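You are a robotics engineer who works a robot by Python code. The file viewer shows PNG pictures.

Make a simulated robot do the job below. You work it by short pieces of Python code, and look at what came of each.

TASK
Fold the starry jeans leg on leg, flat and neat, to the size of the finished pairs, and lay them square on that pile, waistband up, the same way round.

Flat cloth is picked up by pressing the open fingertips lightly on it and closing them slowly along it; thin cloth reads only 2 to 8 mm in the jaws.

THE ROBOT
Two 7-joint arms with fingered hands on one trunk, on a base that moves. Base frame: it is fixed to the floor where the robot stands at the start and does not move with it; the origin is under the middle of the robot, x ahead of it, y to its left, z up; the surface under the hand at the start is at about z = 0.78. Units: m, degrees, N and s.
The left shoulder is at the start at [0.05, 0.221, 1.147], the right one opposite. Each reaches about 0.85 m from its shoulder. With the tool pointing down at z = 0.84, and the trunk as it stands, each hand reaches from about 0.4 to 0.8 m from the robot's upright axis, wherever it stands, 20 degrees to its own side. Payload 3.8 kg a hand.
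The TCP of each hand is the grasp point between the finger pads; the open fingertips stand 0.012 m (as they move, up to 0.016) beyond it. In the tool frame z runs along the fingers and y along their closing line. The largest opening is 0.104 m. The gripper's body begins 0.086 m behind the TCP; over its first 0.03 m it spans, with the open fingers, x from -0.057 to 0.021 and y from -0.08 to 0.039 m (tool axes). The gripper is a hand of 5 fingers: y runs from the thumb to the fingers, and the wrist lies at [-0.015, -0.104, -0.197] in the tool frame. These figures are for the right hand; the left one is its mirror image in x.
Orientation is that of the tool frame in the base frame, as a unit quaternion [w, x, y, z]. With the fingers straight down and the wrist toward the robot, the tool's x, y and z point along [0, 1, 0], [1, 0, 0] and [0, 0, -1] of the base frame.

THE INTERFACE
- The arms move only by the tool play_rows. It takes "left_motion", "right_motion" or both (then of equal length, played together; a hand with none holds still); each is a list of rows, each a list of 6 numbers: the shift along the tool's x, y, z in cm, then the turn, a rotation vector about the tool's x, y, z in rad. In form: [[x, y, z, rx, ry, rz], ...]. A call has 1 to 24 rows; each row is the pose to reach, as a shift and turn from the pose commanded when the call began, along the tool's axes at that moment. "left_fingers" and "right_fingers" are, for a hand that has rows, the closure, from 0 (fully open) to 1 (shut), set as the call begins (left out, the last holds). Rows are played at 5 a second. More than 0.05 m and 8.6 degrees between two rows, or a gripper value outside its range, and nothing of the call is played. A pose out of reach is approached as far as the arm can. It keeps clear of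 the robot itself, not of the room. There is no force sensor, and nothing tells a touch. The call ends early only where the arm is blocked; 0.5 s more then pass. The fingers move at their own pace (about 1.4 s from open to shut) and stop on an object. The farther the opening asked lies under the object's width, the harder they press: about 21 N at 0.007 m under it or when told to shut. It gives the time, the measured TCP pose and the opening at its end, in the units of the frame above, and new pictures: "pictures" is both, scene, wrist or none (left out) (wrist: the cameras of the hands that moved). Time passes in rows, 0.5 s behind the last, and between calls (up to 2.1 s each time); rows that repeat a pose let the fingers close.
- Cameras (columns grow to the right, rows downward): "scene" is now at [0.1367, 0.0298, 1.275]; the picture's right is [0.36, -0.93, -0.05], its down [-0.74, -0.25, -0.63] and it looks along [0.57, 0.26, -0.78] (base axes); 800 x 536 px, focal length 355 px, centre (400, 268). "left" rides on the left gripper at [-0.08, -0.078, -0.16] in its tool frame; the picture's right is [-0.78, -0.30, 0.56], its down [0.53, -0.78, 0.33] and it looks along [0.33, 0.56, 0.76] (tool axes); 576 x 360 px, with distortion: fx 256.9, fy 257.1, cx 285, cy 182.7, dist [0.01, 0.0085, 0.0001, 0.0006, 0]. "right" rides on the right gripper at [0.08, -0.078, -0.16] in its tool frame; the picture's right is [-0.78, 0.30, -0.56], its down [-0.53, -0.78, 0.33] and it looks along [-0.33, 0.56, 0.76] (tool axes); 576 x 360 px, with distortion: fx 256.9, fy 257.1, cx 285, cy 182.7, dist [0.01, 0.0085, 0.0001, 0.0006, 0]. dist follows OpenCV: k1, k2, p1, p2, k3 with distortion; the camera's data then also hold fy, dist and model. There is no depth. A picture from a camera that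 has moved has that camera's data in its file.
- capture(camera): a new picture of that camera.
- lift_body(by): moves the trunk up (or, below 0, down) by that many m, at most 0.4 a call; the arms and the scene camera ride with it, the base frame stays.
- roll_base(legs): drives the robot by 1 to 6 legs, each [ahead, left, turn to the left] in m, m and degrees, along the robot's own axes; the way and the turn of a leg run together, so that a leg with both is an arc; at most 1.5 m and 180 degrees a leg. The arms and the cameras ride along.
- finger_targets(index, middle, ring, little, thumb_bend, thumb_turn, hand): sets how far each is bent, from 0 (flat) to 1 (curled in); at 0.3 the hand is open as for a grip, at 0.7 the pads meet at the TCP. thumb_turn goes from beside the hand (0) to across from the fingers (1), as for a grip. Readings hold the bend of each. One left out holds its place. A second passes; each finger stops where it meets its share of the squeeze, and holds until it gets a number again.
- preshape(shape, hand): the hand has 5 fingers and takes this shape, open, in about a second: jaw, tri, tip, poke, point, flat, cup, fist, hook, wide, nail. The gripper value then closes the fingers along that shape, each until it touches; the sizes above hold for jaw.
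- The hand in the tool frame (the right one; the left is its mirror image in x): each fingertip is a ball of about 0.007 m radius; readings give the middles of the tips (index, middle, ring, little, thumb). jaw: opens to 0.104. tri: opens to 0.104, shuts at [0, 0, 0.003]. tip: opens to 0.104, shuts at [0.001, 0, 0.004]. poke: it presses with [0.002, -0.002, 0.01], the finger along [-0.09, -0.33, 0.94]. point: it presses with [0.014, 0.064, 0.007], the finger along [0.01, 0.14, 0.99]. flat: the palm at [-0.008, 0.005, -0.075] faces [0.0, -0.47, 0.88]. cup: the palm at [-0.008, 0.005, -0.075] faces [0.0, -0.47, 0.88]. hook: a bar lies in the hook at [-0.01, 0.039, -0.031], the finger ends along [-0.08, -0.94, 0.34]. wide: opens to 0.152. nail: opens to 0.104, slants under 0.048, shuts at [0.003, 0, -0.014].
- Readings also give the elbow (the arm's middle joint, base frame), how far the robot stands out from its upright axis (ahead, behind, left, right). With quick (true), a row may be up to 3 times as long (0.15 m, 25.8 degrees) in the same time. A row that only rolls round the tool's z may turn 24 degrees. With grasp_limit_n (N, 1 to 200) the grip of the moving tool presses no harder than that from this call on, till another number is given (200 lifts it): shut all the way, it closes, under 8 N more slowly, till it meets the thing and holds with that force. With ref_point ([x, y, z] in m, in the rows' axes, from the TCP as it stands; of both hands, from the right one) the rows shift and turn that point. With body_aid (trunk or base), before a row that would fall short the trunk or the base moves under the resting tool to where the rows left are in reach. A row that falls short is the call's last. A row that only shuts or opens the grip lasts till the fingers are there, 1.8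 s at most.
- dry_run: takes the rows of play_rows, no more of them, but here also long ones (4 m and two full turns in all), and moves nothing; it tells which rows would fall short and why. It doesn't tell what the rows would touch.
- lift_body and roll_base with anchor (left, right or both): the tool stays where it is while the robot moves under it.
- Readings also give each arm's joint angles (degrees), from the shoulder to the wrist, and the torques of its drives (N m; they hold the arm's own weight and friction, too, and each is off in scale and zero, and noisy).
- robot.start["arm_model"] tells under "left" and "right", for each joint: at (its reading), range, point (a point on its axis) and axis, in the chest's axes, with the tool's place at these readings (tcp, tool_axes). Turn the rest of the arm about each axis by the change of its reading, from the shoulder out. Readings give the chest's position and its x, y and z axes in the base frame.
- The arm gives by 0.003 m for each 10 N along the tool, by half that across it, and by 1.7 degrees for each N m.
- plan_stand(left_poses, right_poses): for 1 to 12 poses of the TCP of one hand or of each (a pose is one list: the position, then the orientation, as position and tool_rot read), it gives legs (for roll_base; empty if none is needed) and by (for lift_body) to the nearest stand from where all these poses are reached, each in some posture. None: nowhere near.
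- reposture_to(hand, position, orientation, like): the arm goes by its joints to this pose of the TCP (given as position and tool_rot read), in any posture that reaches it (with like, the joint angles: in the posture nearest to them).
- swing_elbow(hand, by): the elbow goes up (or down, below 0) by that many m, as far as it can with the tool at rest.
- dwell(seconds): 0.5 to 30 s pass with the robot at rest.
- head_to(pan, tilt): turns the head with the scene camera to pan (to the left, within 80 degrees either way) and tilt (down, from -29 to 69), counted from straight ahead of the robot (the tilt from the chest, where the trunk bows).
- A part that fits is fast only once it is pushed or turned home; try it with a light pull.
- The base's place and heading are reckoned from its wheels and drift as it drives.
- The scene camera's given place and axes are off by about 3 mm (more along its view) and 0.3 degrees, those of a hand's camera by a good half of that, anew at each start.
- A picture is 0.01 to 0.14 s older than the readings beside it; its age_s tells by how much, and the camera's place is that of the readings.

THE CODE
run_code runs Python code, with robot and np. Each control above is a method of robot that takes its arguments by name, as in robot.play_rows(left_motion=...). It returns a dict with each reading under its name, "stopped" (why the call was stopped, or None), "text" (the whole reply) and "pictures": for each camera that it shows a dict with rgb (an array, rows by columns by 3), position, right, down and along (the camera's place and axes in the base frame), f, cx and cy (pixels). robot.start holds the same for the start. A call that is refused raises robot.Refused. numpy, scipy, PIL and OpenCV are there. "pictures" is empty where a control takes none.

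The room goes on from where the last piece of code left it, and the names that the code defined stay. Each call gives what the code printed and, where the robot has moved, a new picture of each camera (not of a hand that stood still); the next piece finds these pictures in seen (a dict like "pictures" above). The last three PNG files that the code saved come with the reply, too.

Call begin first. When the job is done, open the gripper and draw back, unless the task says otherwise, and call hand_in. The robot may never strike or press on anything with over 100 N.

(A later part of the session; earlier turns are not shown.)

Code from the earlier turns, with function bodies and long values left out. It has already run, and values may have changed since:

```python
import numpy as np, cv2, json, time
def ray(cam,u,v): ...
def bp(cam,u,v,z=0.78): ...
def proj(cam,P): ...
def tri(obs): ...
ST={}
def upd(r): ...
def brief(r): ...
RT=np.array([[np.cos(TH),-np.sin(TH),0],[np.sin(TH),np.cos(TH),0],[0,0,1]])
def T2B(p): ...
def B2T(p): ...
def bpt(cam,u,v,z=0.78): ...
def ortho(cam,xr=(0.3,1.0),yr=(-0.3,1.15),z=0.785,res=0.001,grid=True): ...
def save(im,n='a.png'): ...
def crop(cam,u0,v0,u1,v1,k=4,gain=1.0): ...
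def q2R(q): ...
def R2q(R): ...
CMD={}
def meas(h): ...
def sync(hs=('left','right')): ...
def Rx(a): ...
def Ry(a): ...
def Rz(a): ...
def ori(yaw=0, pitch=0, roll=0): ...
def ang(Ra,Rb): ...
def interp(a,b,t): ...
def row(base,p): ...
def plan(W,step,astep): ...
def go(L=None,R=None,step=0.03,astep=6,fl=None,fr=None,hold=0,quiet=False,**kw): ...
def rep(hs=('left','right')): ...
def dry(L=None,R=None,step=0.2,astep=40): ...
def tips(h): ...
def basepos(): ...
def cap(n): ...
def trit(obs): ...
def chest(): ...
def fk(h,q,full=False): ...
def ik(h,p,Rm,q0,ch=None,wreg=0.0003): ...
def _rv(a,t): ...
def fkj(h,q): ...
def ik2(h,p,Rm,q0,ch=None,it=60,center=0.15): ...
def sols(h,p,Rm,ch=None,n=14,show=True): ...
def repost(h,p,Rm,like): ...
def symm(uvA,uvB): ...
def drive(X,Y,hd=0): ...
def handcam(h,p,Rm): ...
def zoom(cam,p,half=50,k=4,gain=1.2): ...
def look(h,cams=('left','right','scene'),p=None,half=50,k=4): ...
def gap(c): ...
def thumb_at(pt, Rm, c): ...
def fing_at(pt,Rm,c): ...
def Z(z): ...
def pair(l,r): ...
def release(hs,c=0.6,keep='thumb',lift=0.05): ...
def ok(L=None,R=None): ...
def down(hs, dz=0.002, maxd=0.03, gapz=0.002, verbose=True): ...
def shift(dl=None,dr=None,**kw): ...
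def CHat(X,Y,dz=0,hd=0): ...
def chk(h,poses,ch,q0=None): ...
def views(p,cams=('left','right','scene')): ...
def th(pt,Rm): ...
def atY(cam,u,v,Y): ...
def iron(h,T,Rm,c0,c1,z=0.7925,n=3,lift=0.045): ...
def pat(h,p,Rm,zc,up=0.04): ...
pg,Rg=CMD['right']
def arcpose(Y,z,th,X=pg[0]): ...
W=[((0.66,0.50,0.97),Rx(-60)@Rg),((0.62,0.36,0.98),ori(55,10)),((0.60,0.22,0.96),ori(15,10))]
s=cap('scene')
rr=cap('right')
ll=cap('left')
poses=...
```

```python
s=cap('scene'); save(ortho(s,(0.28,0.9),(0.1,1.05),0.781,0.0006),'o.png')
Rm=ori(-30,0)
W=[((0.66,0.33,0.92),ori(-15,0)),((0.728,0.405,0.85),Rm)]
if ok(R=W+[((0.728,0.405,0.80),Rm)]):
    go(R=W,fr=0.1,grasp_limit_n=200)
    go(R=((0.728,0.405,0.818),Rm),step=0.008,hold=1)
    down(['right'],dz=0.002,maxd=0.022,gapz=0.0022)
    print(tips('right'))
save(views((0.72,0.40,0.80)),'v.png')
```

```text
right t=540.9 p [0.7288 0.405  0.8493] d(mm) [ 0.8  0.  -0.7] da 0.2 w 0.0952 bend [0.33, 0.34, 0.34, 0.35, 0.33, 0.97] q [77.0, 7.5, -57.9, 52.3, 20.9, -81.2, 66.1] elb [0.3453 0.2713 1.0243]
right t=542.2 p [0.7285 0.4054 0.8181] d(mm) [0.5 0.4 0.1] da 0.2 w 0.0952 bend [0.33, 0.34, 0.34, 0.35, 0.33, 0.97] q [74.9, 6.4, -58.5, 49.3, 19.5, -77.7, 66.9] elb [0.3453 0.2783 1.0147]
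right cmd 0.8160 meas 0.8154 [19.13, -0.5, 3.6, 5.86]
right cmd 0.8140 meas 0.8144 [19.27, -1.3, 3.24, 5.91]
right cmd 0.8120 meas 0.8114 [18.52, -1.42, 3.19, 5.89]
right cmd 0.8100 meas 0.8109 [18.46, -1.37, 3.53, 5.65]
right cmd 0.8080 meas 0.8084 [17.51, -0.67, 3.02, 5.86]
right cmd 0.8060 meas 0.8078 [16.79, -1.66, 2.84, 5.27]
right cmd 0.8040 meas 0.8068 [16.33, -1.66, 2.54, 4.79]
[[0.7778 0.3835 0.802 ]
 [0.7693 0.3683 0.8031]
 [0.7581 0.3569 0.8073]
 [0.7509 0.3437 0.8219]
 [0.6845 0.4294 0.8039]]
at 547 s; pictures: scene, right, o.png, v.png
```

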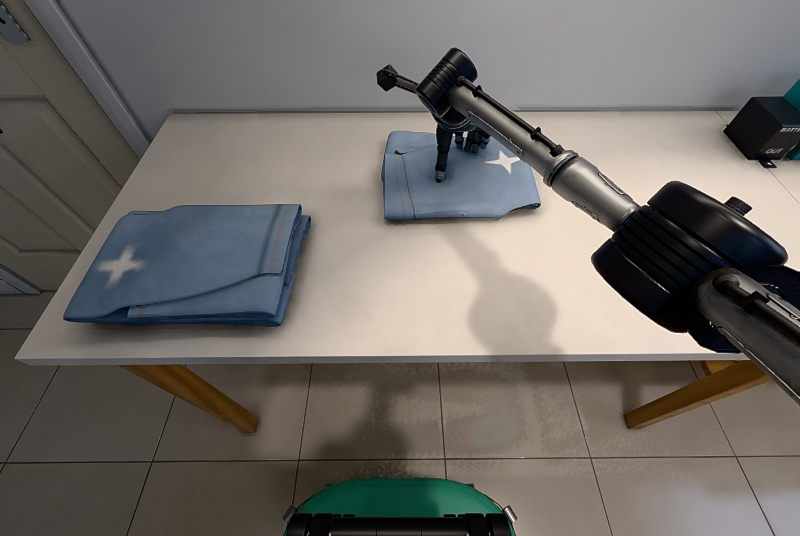

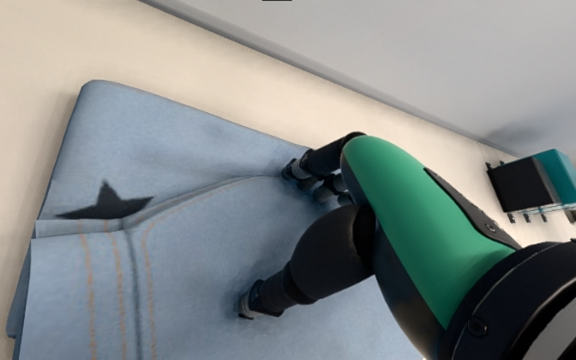

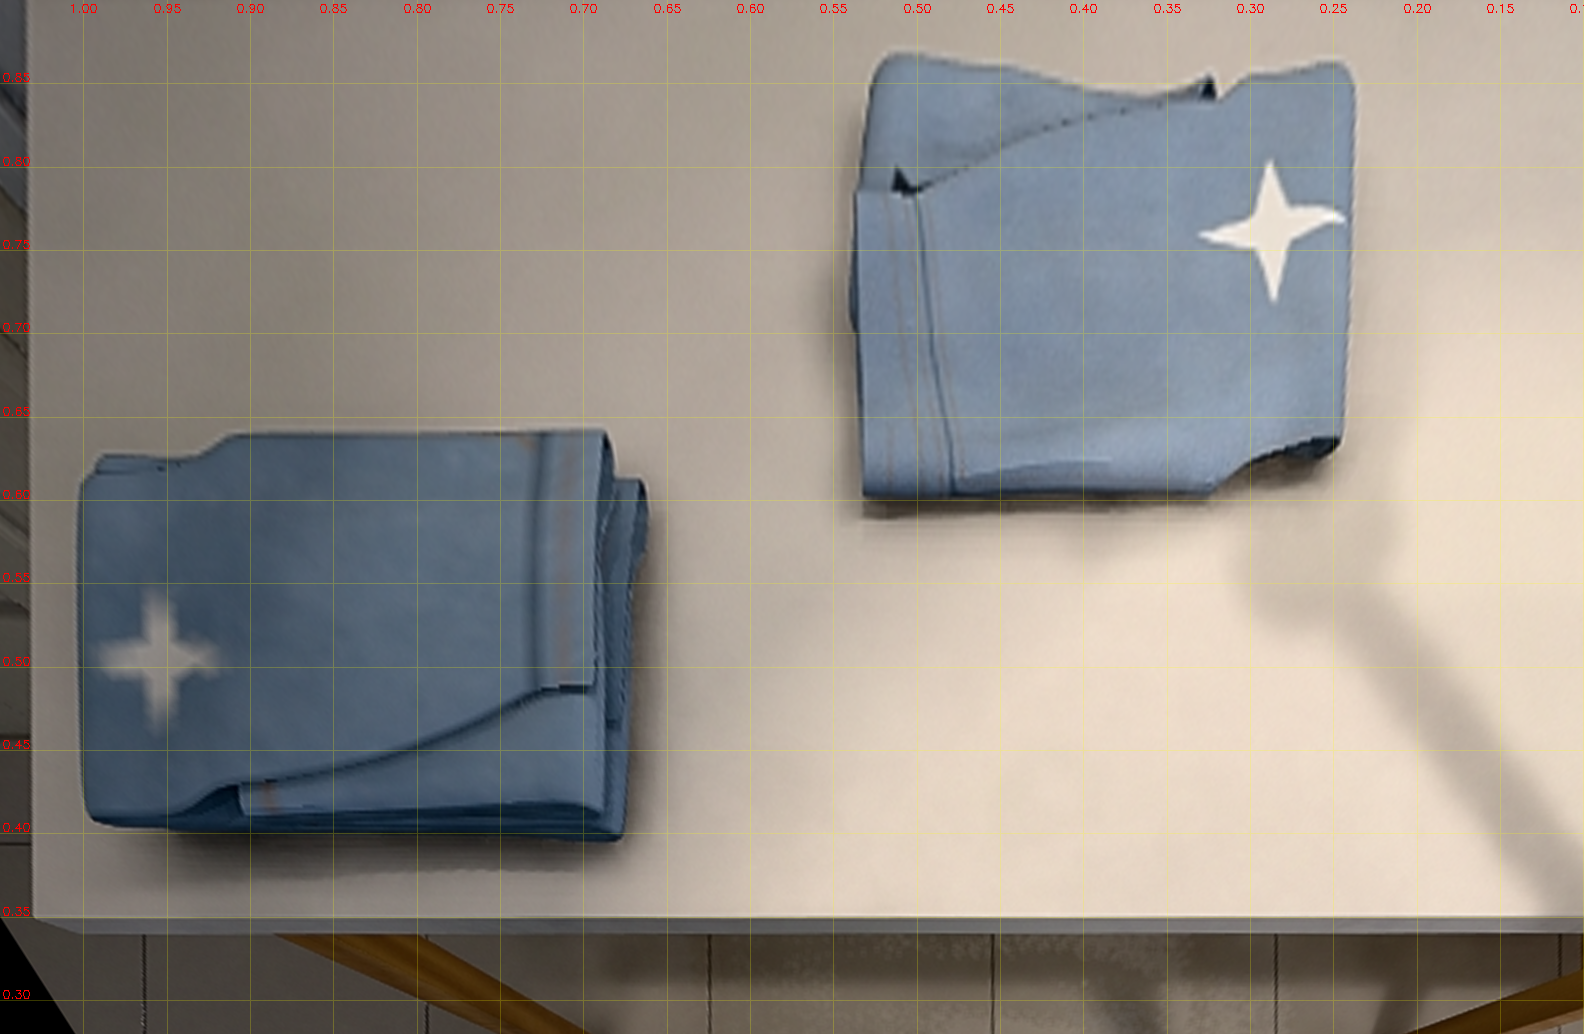

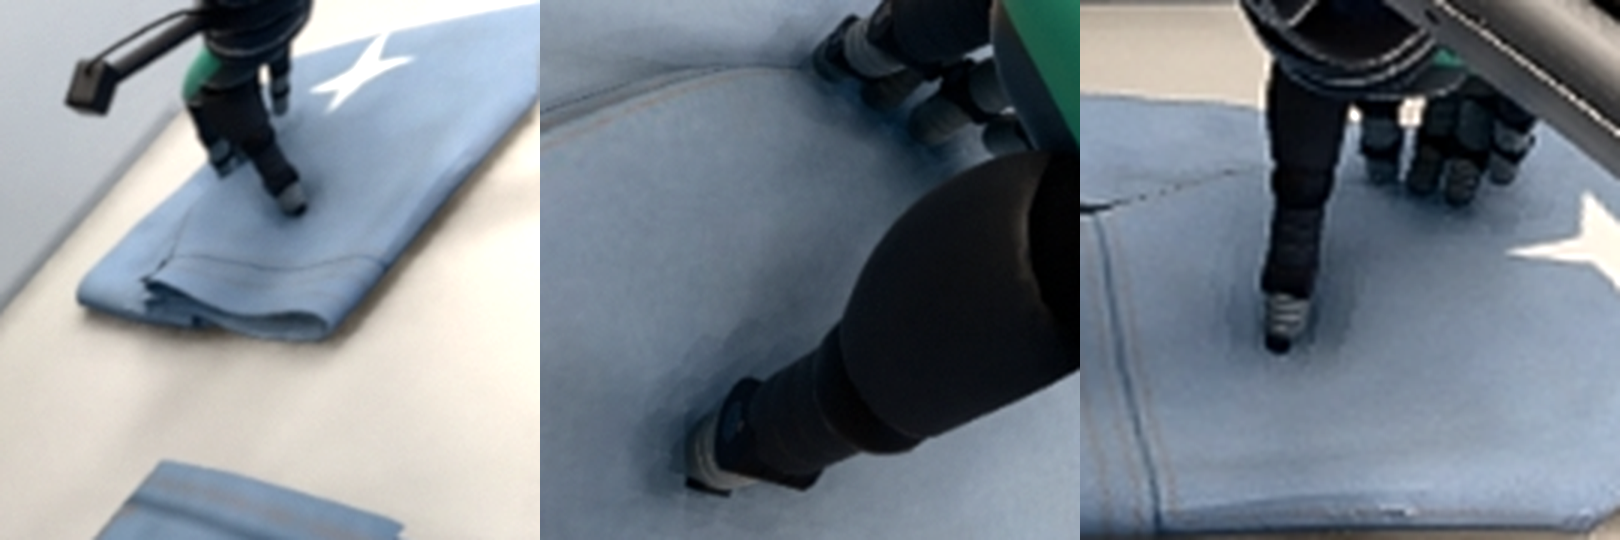

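```python
zc=0.8035
go(R=((0.728,0.405,zc),ori(-30,0)),quiet=True)
go(R=((0.70,0.40,zc),ori(-10,0)),step=0.006,astep=2.5)
print(ST['right_joint torques'][:4])
s=cap('scene'); save(ortho(s,(0.28,0.9),(0.1,0.7),0.80,0.0007),'o.png')
save(views((0.69,0.42,0.80)),'v.png')
```

```text
right t=549.5 p [0.7011 0.3989 0.805 ] d(mm) [ 1.1 -1.1  1.5] da 0.6 w 0.0886 bend [0.34, 0.35, 0.4, 0.42, 0.37, 0.98] q [68.4, 18.9, -59.5, 68.2, 26.1, -71.2, 53.1] elb [0.3266 0.213  0.9885]
[14.79, -0.62, 3.66, 6.01]
at 550 s; pictures: scene, right, o.png, v.png
```

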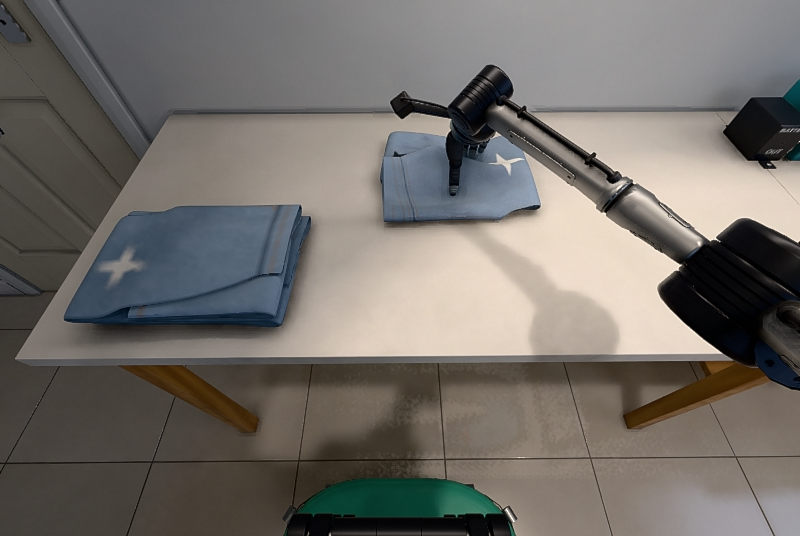

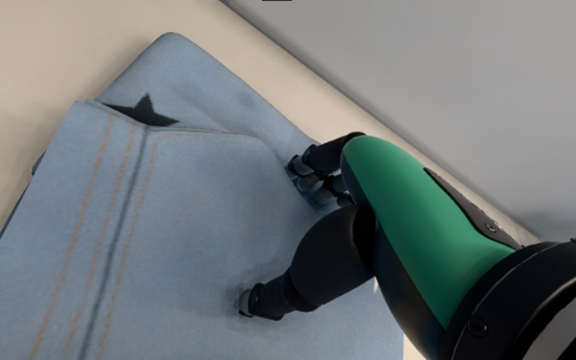

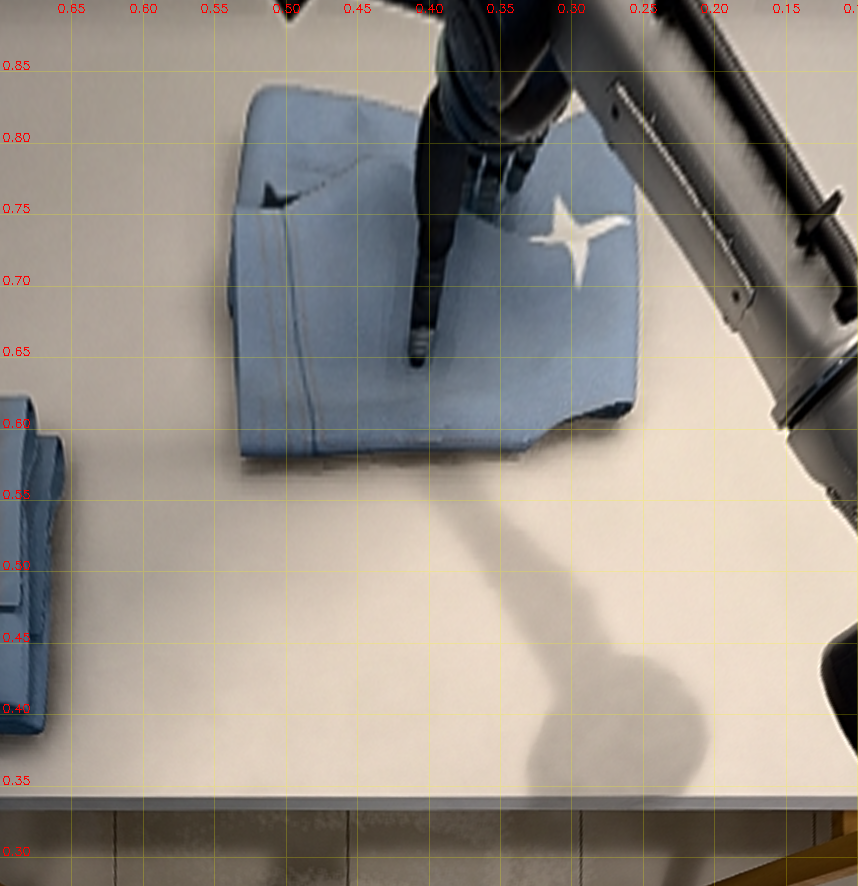

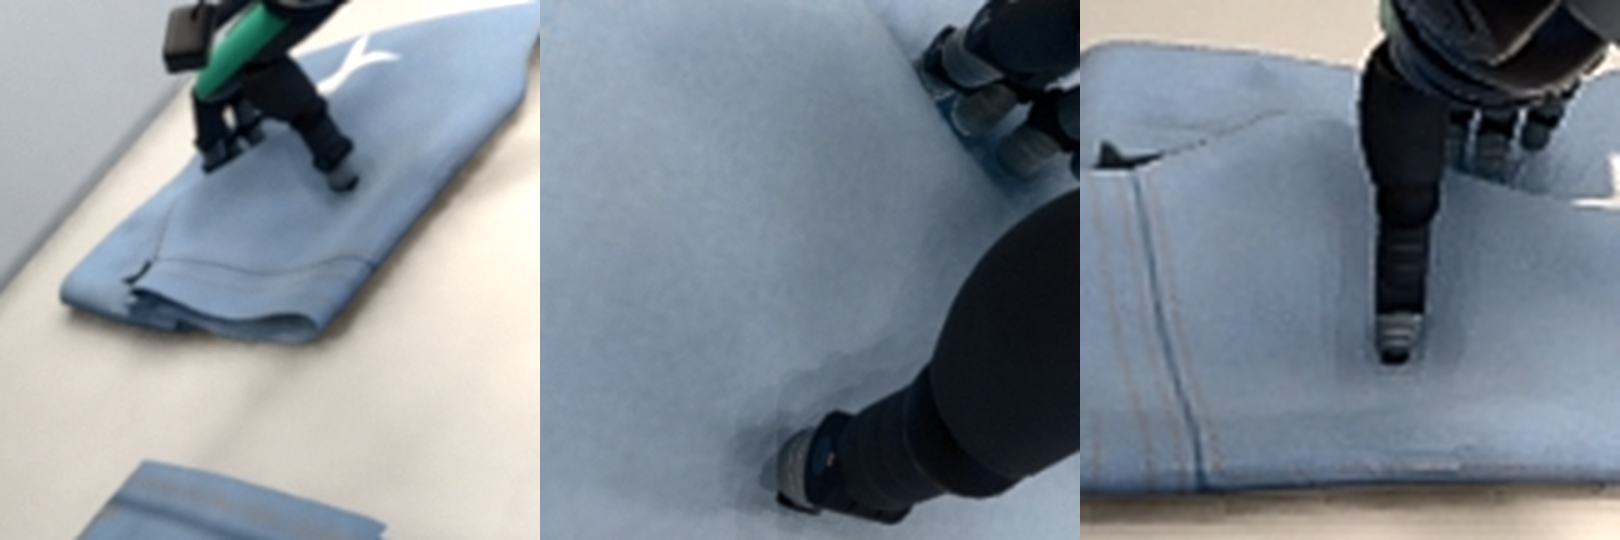

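```python
go(R=((0.7305,0.405,zc),ori(-30,0)),step=0.006,astep=2.5)
shift(dr=(0,0,0.04),step=0.008,quiet=True)
go(R=((0.62,0.20,0.95),ori(10,10)))
s=cap('scene'); save(ortho(s,(0.5,0.9),(0.1,0.7),0.80,0.0005),'o.png')
save(views((0.72,0.42,0.80)),'v.png')
```

```text
right t=551.7 p [0.7296 0.4035 0.8043] d(mm) [-0.9 -1.5  0.8] da 0.5 w 0.0795 bend [0.37, 0.4, 0.42, 0.43, 0.4, 0.99] q [74.3, 5.4, -59.1, 46.9, 18.7, -75.7, 67.4] elb [0.3449 0.2807 1.0108]
right t=556.0 p [0.6202 0.1985 0.9512] d(mm) [ 0.2 -1.5  1.2] da 0.3 w 0.0948 bend [0.34, 0.34, 0.34, 0.35, 0.33, 0.98] q [59.3, 64.7, -40.6, 103.4, 60.2, -60.5, 21.4] elb [0.197  0.0285 1.0499]
at 556 s; pictures: scene, right, o.png, v.png
```

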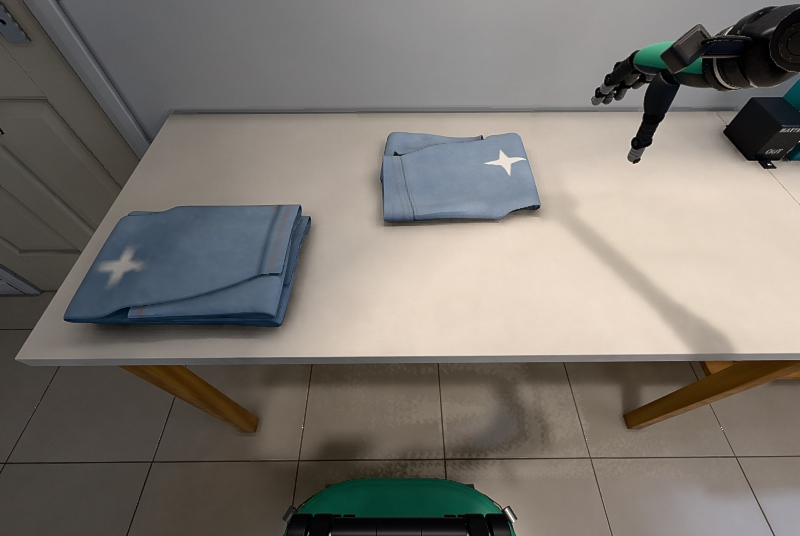

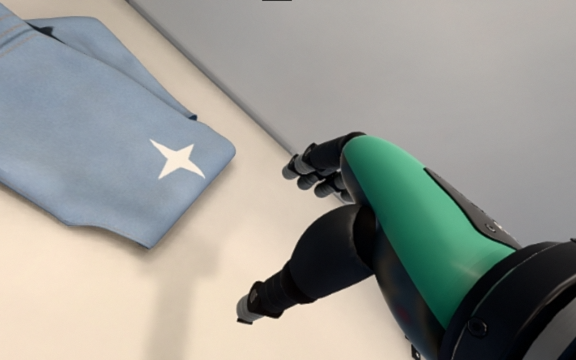

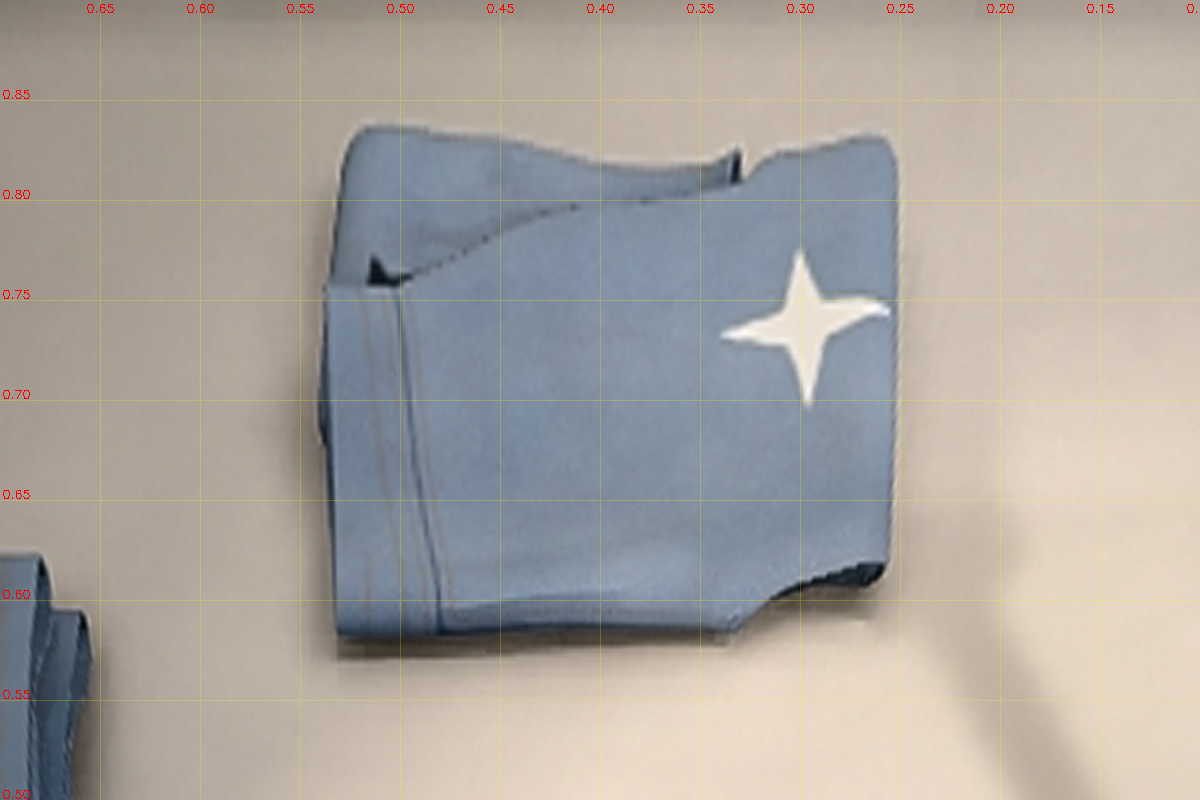

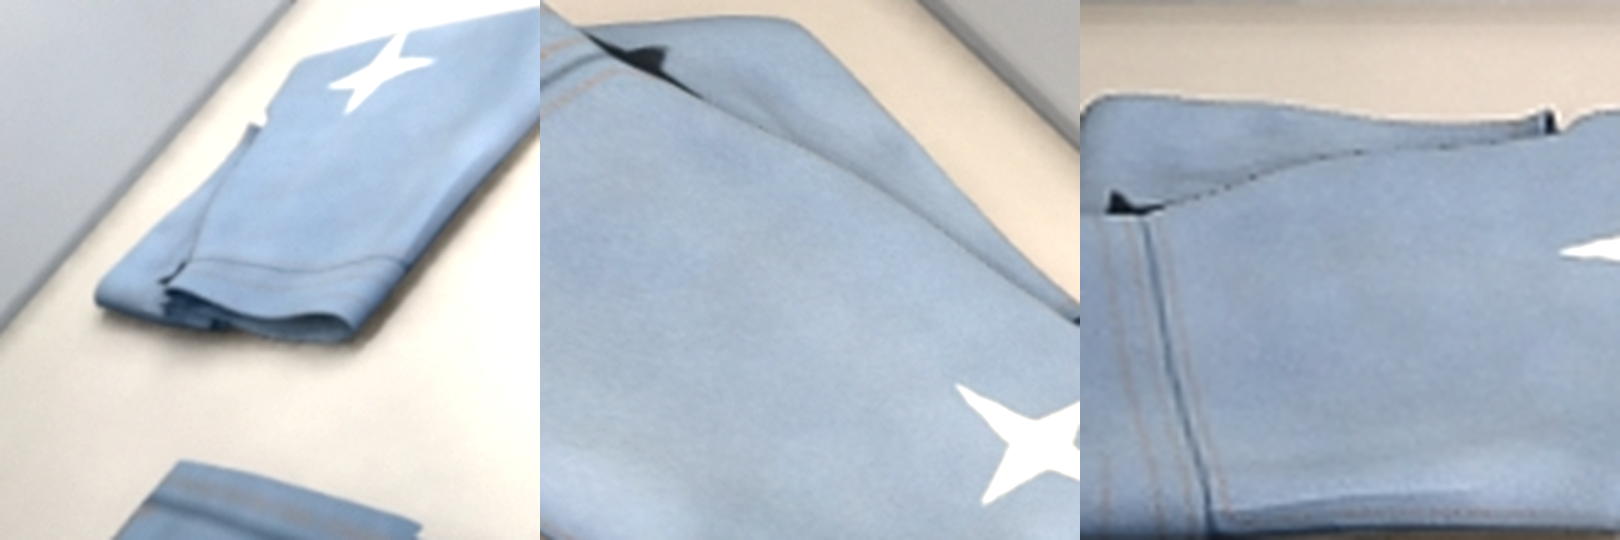

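```python
drive(0.11,0.50,0)
W=[((0.62,0.76,1.02),ori(-55,22)),((0.70,0.69,0.93),ori(-80,28)),((0.715,0.67,0.88),ori(-85,33))]
print(handcam('left',*W[-1]) if False else '')
chk('left',W,chest())
if ok(L=W): go(L=W,step=0.03)
ll=cap('left'); save(cv2.resize(ll['rgb'],None,fx=2.5,fy=2.5,interpolation=cv2.INTER_CUBIC),'l.png')
```

```text
None (array([0.1064, 0.5016]), np.float64(-0.3999999999999986))

   left [0.62 0.76 1.02] [ 32.  60.   1. 109. 101. -71. -32.] err 0.000 margin 35 [0.26 0.97 1.  ]
   left [0.7  0.69 0.93] [ 55.  36. -21.  71. 104. -84. -67.] err 0.000 margin 31 [0.36 0.88 0.98]
   left [0.715 0.67  0.88 ] [ 57.  27. -19.  55. 103. -89. -81.] err 0.000 margin 26 [0.38 0.84 0.97]
left t=561.7 p [0.7149 0.6714 0.8796] d(mm) [-0.1  1.4 -0.4] da 0.1 w 0.0734 bend [0.42, 0.42, 0.42, 0.43, 0.42, 0.99] q [56.1, 22.6, -10.1, 54.7, 93.4, -93.4, -80.4] elb [0.3886 0.8259 0.9591]
at 562 s; pictures: scene, right, left, l.png
```

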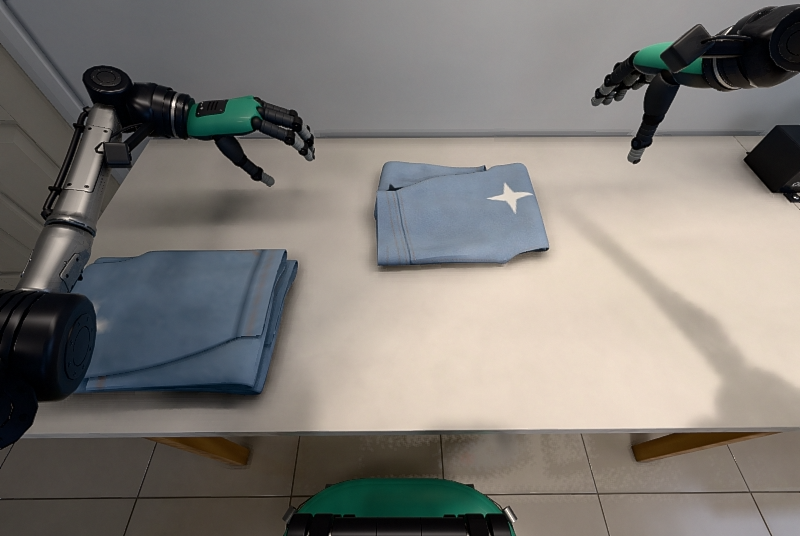

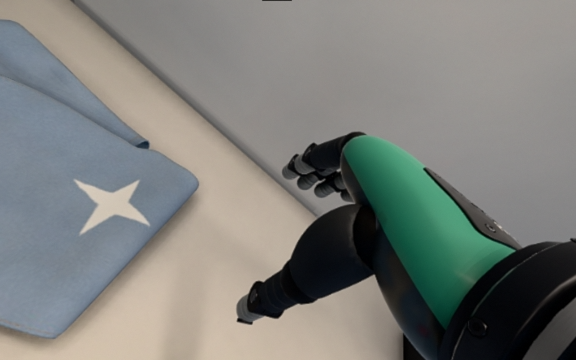

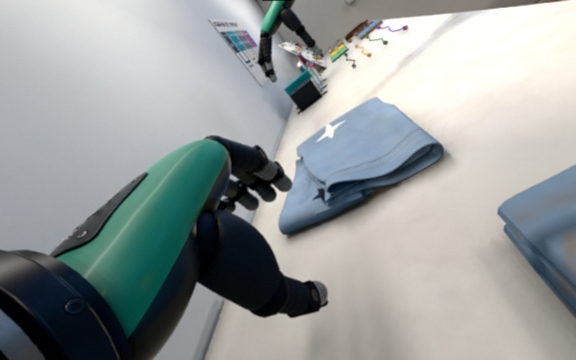

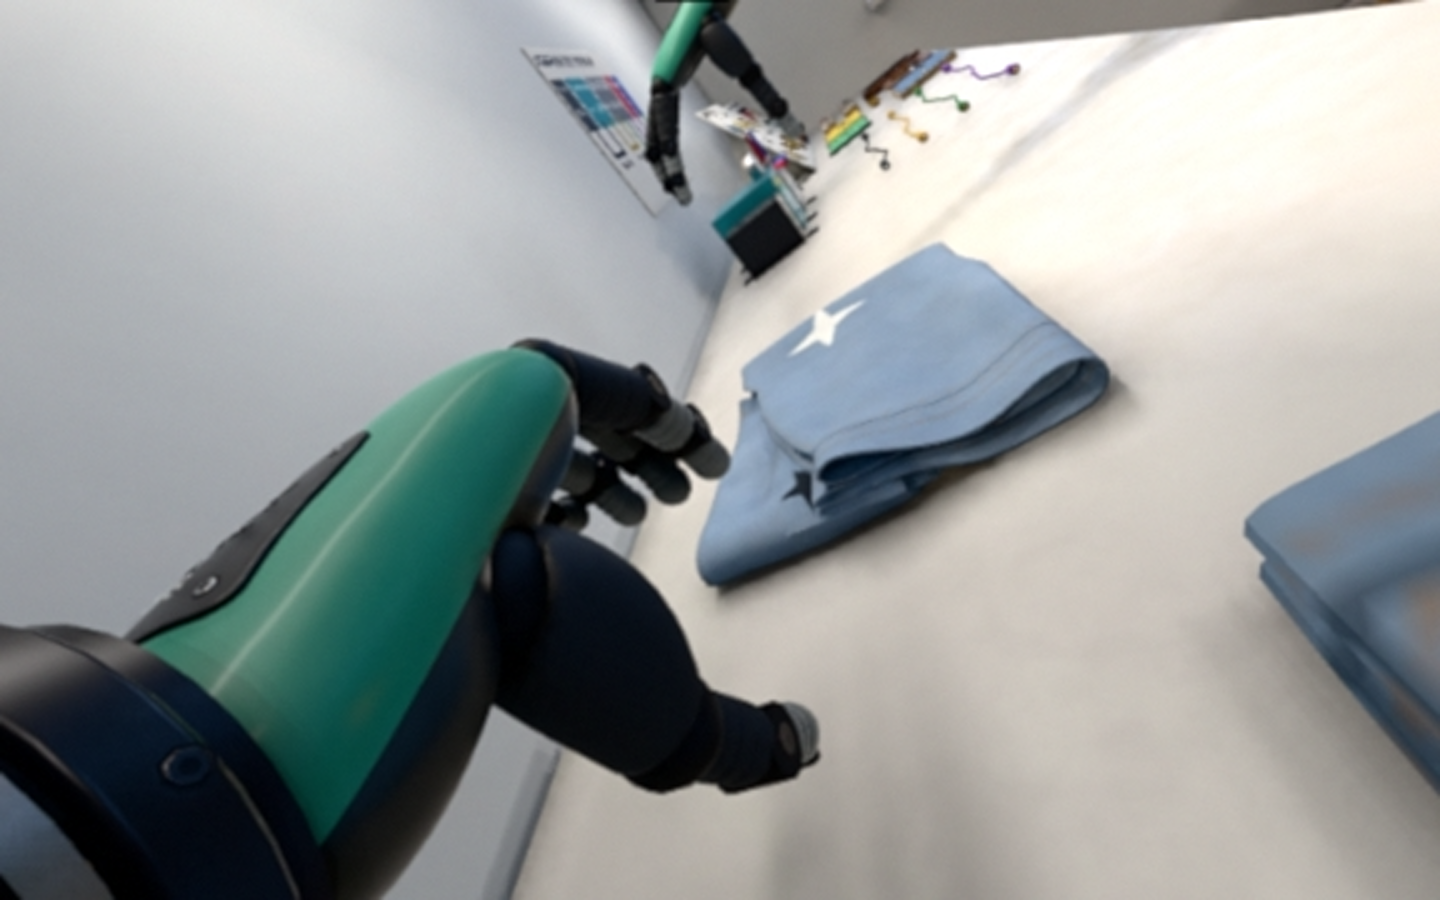

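```python
def level(cam,p,fov=0.16,size=(800,500),gain=1.15):
    # upright virtual view from the camera's place toward table-frame point p; fov = width in m at p
    c=B2T(np.array(cam['position'])); p=np.array(p,float); d=p-c; D=np.linalg.norm(d); d/=D
    r=np.cross(d,[0,0,1]); r/=np.linalg.norm(r); dn=np.cross(d,r)
    u,v=np.meshgrid((np.arange(size[0])-size[0]/2)*fov/size[0],(np.arange(size[1])-size[1]/2)*fov/size[0])
    P=p+u.reshape(-1,1)*r+v.reshape(-1,1)*dn
    uv=proj(cam,P@RT.T).astype(np.float32).reshape(u.shape+(2,))
    im=cv2.remap(np.ascontiguousarray(cam['rgb']),uv[...,0],uv[...,1],cv2.INTER_CUBIC)
    return np.clip(im.astype(float)*gain,0,255).astype(np.uint8)
s=cap('scene'); o=ortho(s,(0.5,0.9),(0.2,0.65),0.80,0.0006); save(o,'o.png')
Rm=ori(5,1)
W=[((0.70,0.38,0.90),ori(8,5)),((0.733,0.484,0.85),Rm)]
if ok(R=W+[((0.733,0.484,0.80),Rm)]):
    go(R=W,fr=0.0,grasp_limit_n=200)
    go(R=((0.733,0.484,0.812),Rm),step=0.008,hold=1)
    down(['right'],dz=0.002,maxd=0.018,gapz=0.003)
    rep(['right']); print(tips('right'))
save(np.hstack([level(cap('left'),(0.71,0.53,0.80),0.28),level(cap('scene'),(0.71,0.48,0.80),0.28)]),'v.png')
```

```text
right t=565.4 p [0.7335 0.4837 0.8527] d(mm) [ 0.5 -0.3  2.7] da 0.3 w 0.1041 bend [0.3, 0.3, 0.3, 0.33, 0.3, 0.97] q [68.5, 17.9, -60.8, 84.1, 29.4, -77.5, 49.1] elb [0.4183 0.2118 0.9892]
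right t=566.9 p [0.732  0.4845 0.8131] d(mm) [-1.   0.5  1.1] da 0.3 w 0.1041 bend [0.3, 0.3, 0.3, 0.33, 0.3, 0.97] q [65.2, 17.5, -62.1, 81.9, 26.6, -73.3, 49.9] elb [0.4122 0.2144 0.9741]
right cmd 0.8100 meas 0.8122 [16.52, -1.7, 5.7, 5.78]
right cmd 0.8080 meas 0.8104 [16.55, -1.51, 5.65, 5.88]
right cmd 0.8060 meas 0.8087 [16.24, -1.35, 5.5, 5.95]
right cmd 0.8040 meas 0.8055 [16.13, -1.42, 5.12, 6.04]
right cmd 0.8020 meas 0.8043 [15.47, -0.86, 5.08, 6.03]
right cmd 0.8000 meas 0.8021 [15.36, -0.85, 4.85, 5.81]
right cmd 0.7980 meas 0.8013 [15.34, -1.05, 4.66, 5.5]
right t=571.1 p [0.7325 0.486  0.8013] d(mm) [-0.5  2.   3.3] da 0.4 w 0.0913 bend [0.31, 0.3, 0.3, 0.33, 0.38, 0.97] q [64.2, 17.4, -62.4, 81.1, 25.7, -71.9, 50.1] elb [0.4061 0.2135 0.9687]
[[0.7898 0.4974 0.8006]
 [0.7927 0.4796 0.7982]
 [0.7944 0.4631 0.8022]
 [0.7895 0.4492 0.8205]
 [0.6758 0.4811 0.799 ]]
at 571 s; pictures: scene, right, o.png, v.png
```

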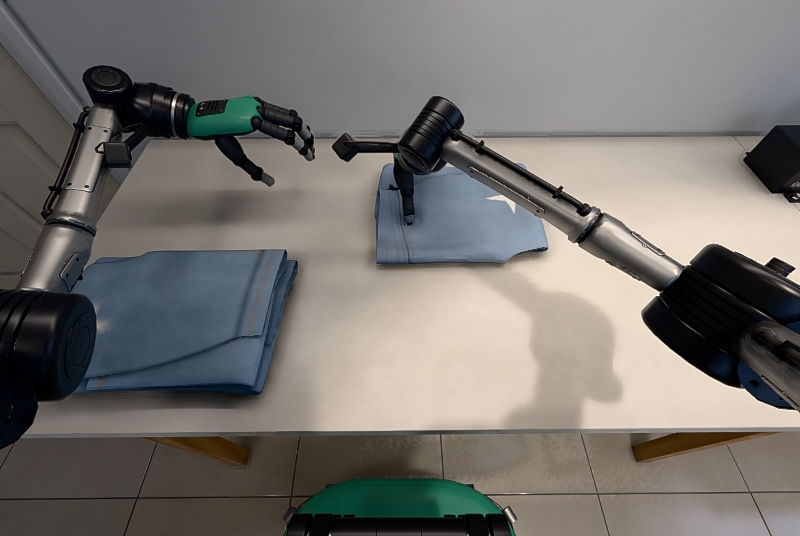

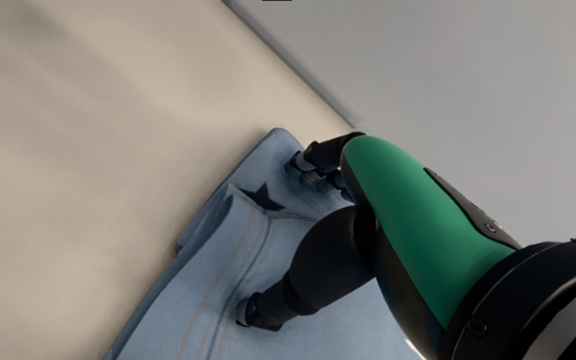

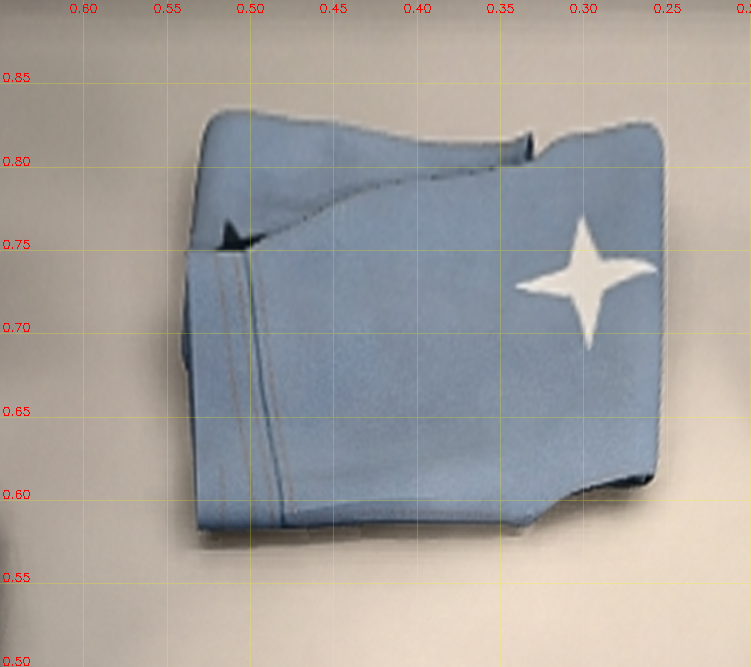

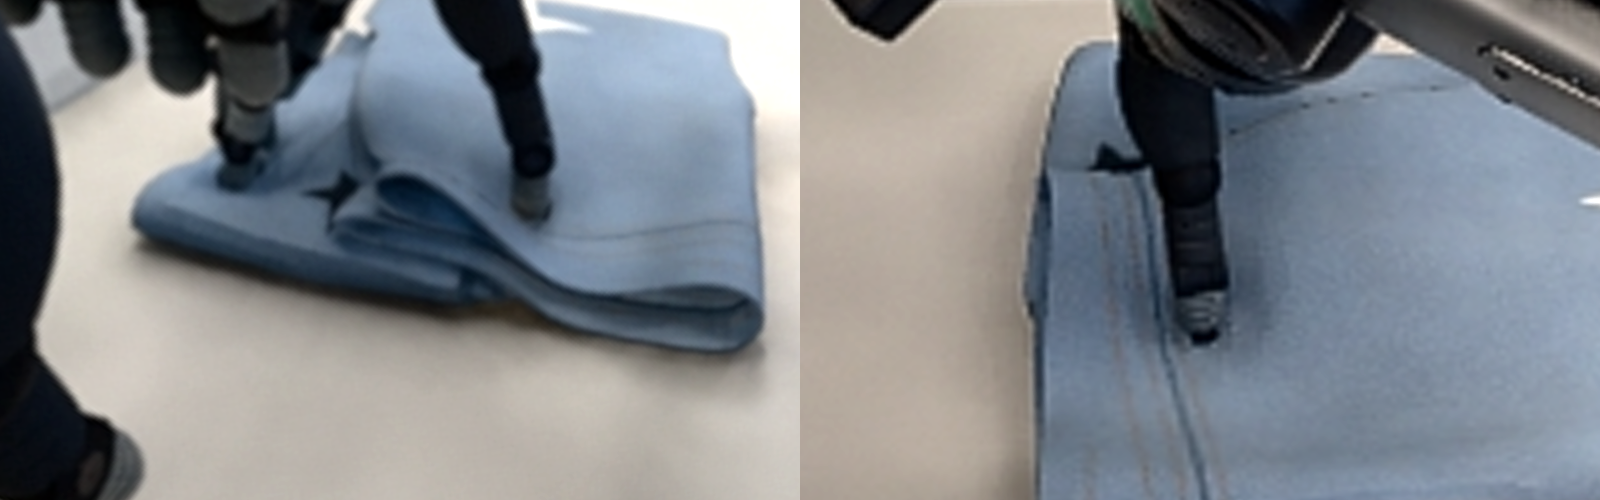

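```python
T=np.array([0.675,0.480,0.8])
for c in [0.0,0.1,0.2,0.28]:
    p=thumb_at(T,Rm,c); p[2]=0.7965
    go(R=(p,Rm),fr=c,step=0.003,quiet=True)
rep(['right']); print(tips('right'))
save(np.hstack([level(cap('left'),(0.71,0.53,0.80),0.28),level(cap('scene'),(0.71,0.48,0.80),0.28)]),'v.png')
```

```text
right t=576.7 p [0.7217 0.4851 0.8006] d(mm) [2.6 1.3 4.1] da 0.6 w 0.0452 bend [0.5, 0.51, 0.53, 0.53, 0.57, 1.0] q [62.9, 18.8, -62.5, 84.8, 24.7, -73.1, 51.5] elb [0.4024 0.2082 0.9664]
[[0.7557 0.4932 0.7966]
 [0.7533 0.4772 0.7973]
 [0.7538 0.4596 0.8007]
 [0.7567 0.4453 0.8132]
 [0.7016 0.4835 0.7977]]
at 577 s; pictures: scene, right, v.png
```

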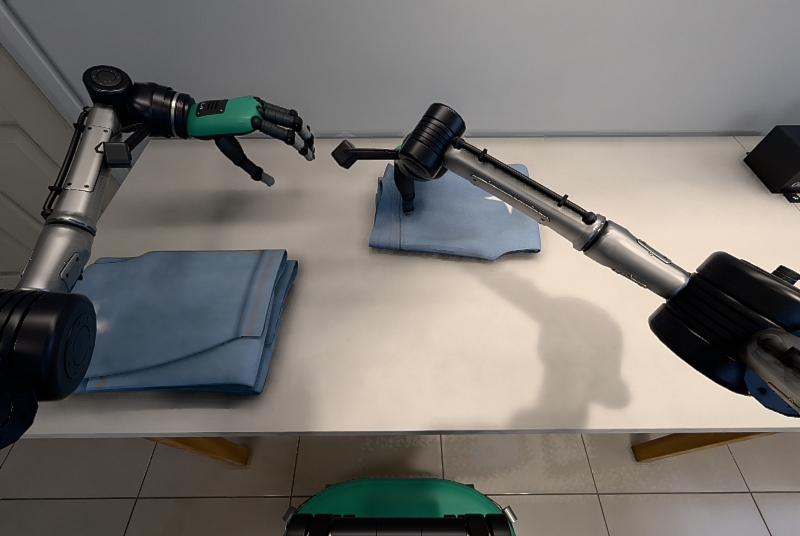

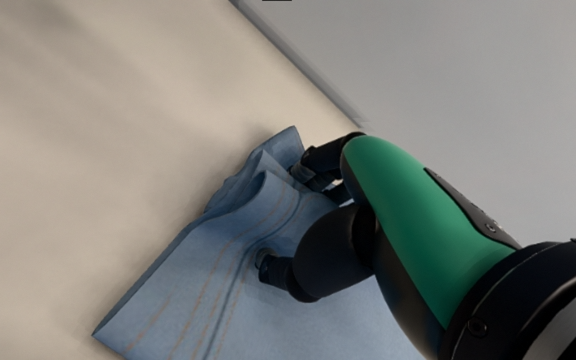

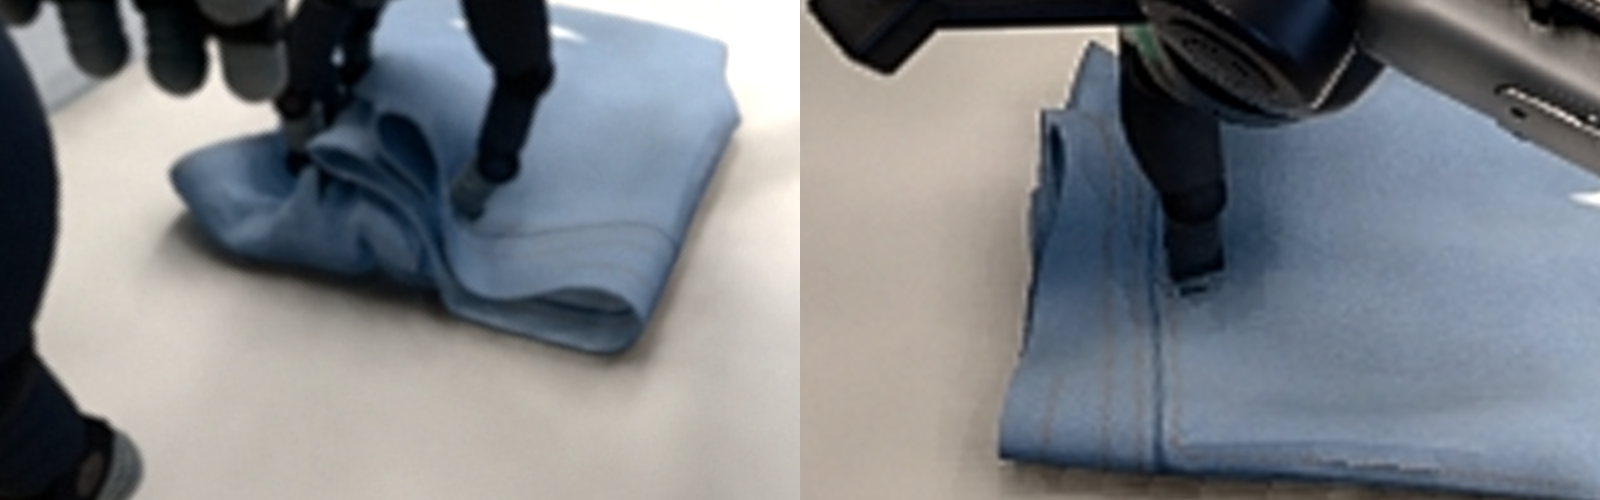

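```python
p0=CMD['right'][0].copy()
for c,z in [(0.28,0.7985),(0.15,0.7985),(0.0,0.7985)]:
    p=thumb_at(T,Rm,c); p[2]=z
    go(R=(p,Rm),fr=c,step=0.003,hold=2,quiet=True)
    print(c,meas('right')[0],tips('right')[[0,4]].round(4).tolist())
rep(['right'])
save(np.hstack([level(cap('left'),(0.71,0.53,0.80),0.28),level(cap('scene'),(0.71,0.48,0.80),0.28)]),'v.png')
```

```text
0.28 [0.7207 0.485  0.803 ] [[0.7543, 0.4945, 0.7997], [0.6936, 0.483, 0.7989]]
0.15 [0.7256 0.486  0.8025] [[0.7712, 0.4953, 0.7985], [0.6843, 0.4825, 0.7963]]
0.0 [0.7341 0.4857 0.8006] [[0.793, 0.4965, 0.7996], [0.6732, 0.48, 0.7984]]
right t=581.0 p [0.7341 0.4857 0.8006] d(mm) [0.9 0.6 2.1] da 0.3 w 0.0988 bend [0.29, 0.29, 0.3, 0.32, 0.34, 0.97] q [64.0, 17.1, -62.1, 80.9, 25.3, -72.0, 50.0] elb [0.4101 0.2153 0.9673]
at 581 s; pictures: scene, right, v.png
```

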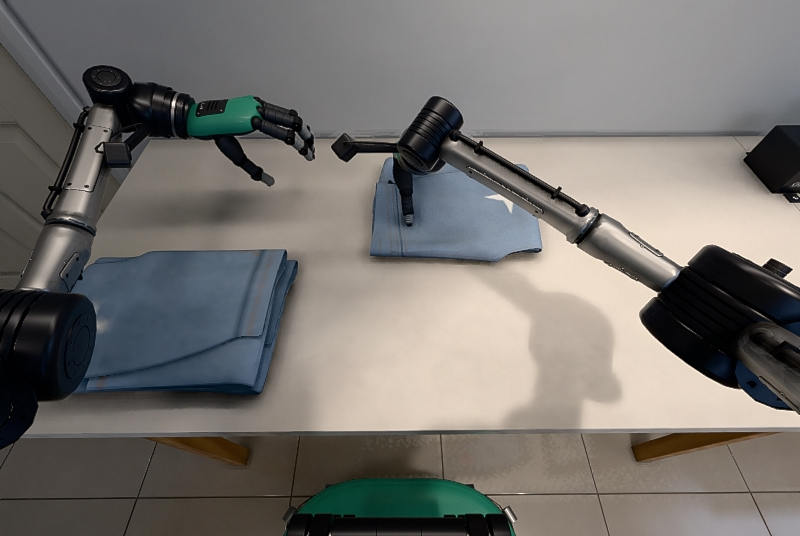

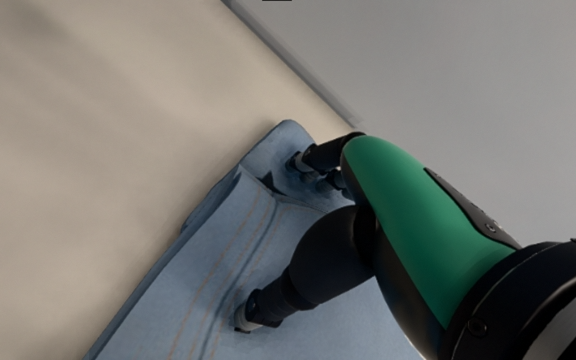

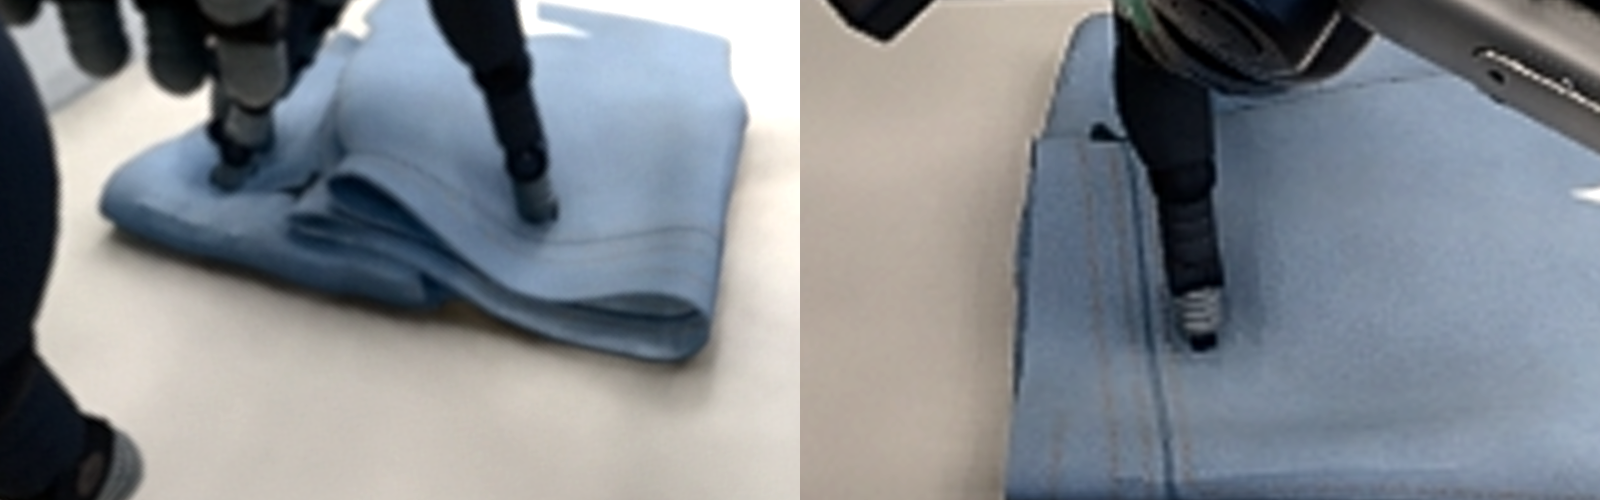

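```python
shift(dr=(0,0,0.05),step=0.008,quiet=True)
go(R=((0.62,0.16,0.95),ori(15,10)))
s=cap('scene'); save(ortho(s,(0.5,0.9),(0.2,0.65),0.80,0.0005),'o.png')
save(np.hstack([level(cap('left'),(0.71,0.53,0.80),0.28),level(cap('right'),(0.71,0.33,0.80),0.32)]),'v.png')
```

```text
right t=585.6 p [0.6212 0.1608 0.9523] d(mm) [1.2 0.8 2.3] da 0.3 w 0.0973 bend [0.32, 0.3, 0.3, 0.32, 0.34, 0.97] q [47.2, 92.0, -37.6, 119.2, 77.9, -43.6, 18.3] elb [ 0.1869 -0.0157  1.1299]
at 586 s; pictures: scene, right, o.png, v.png
```

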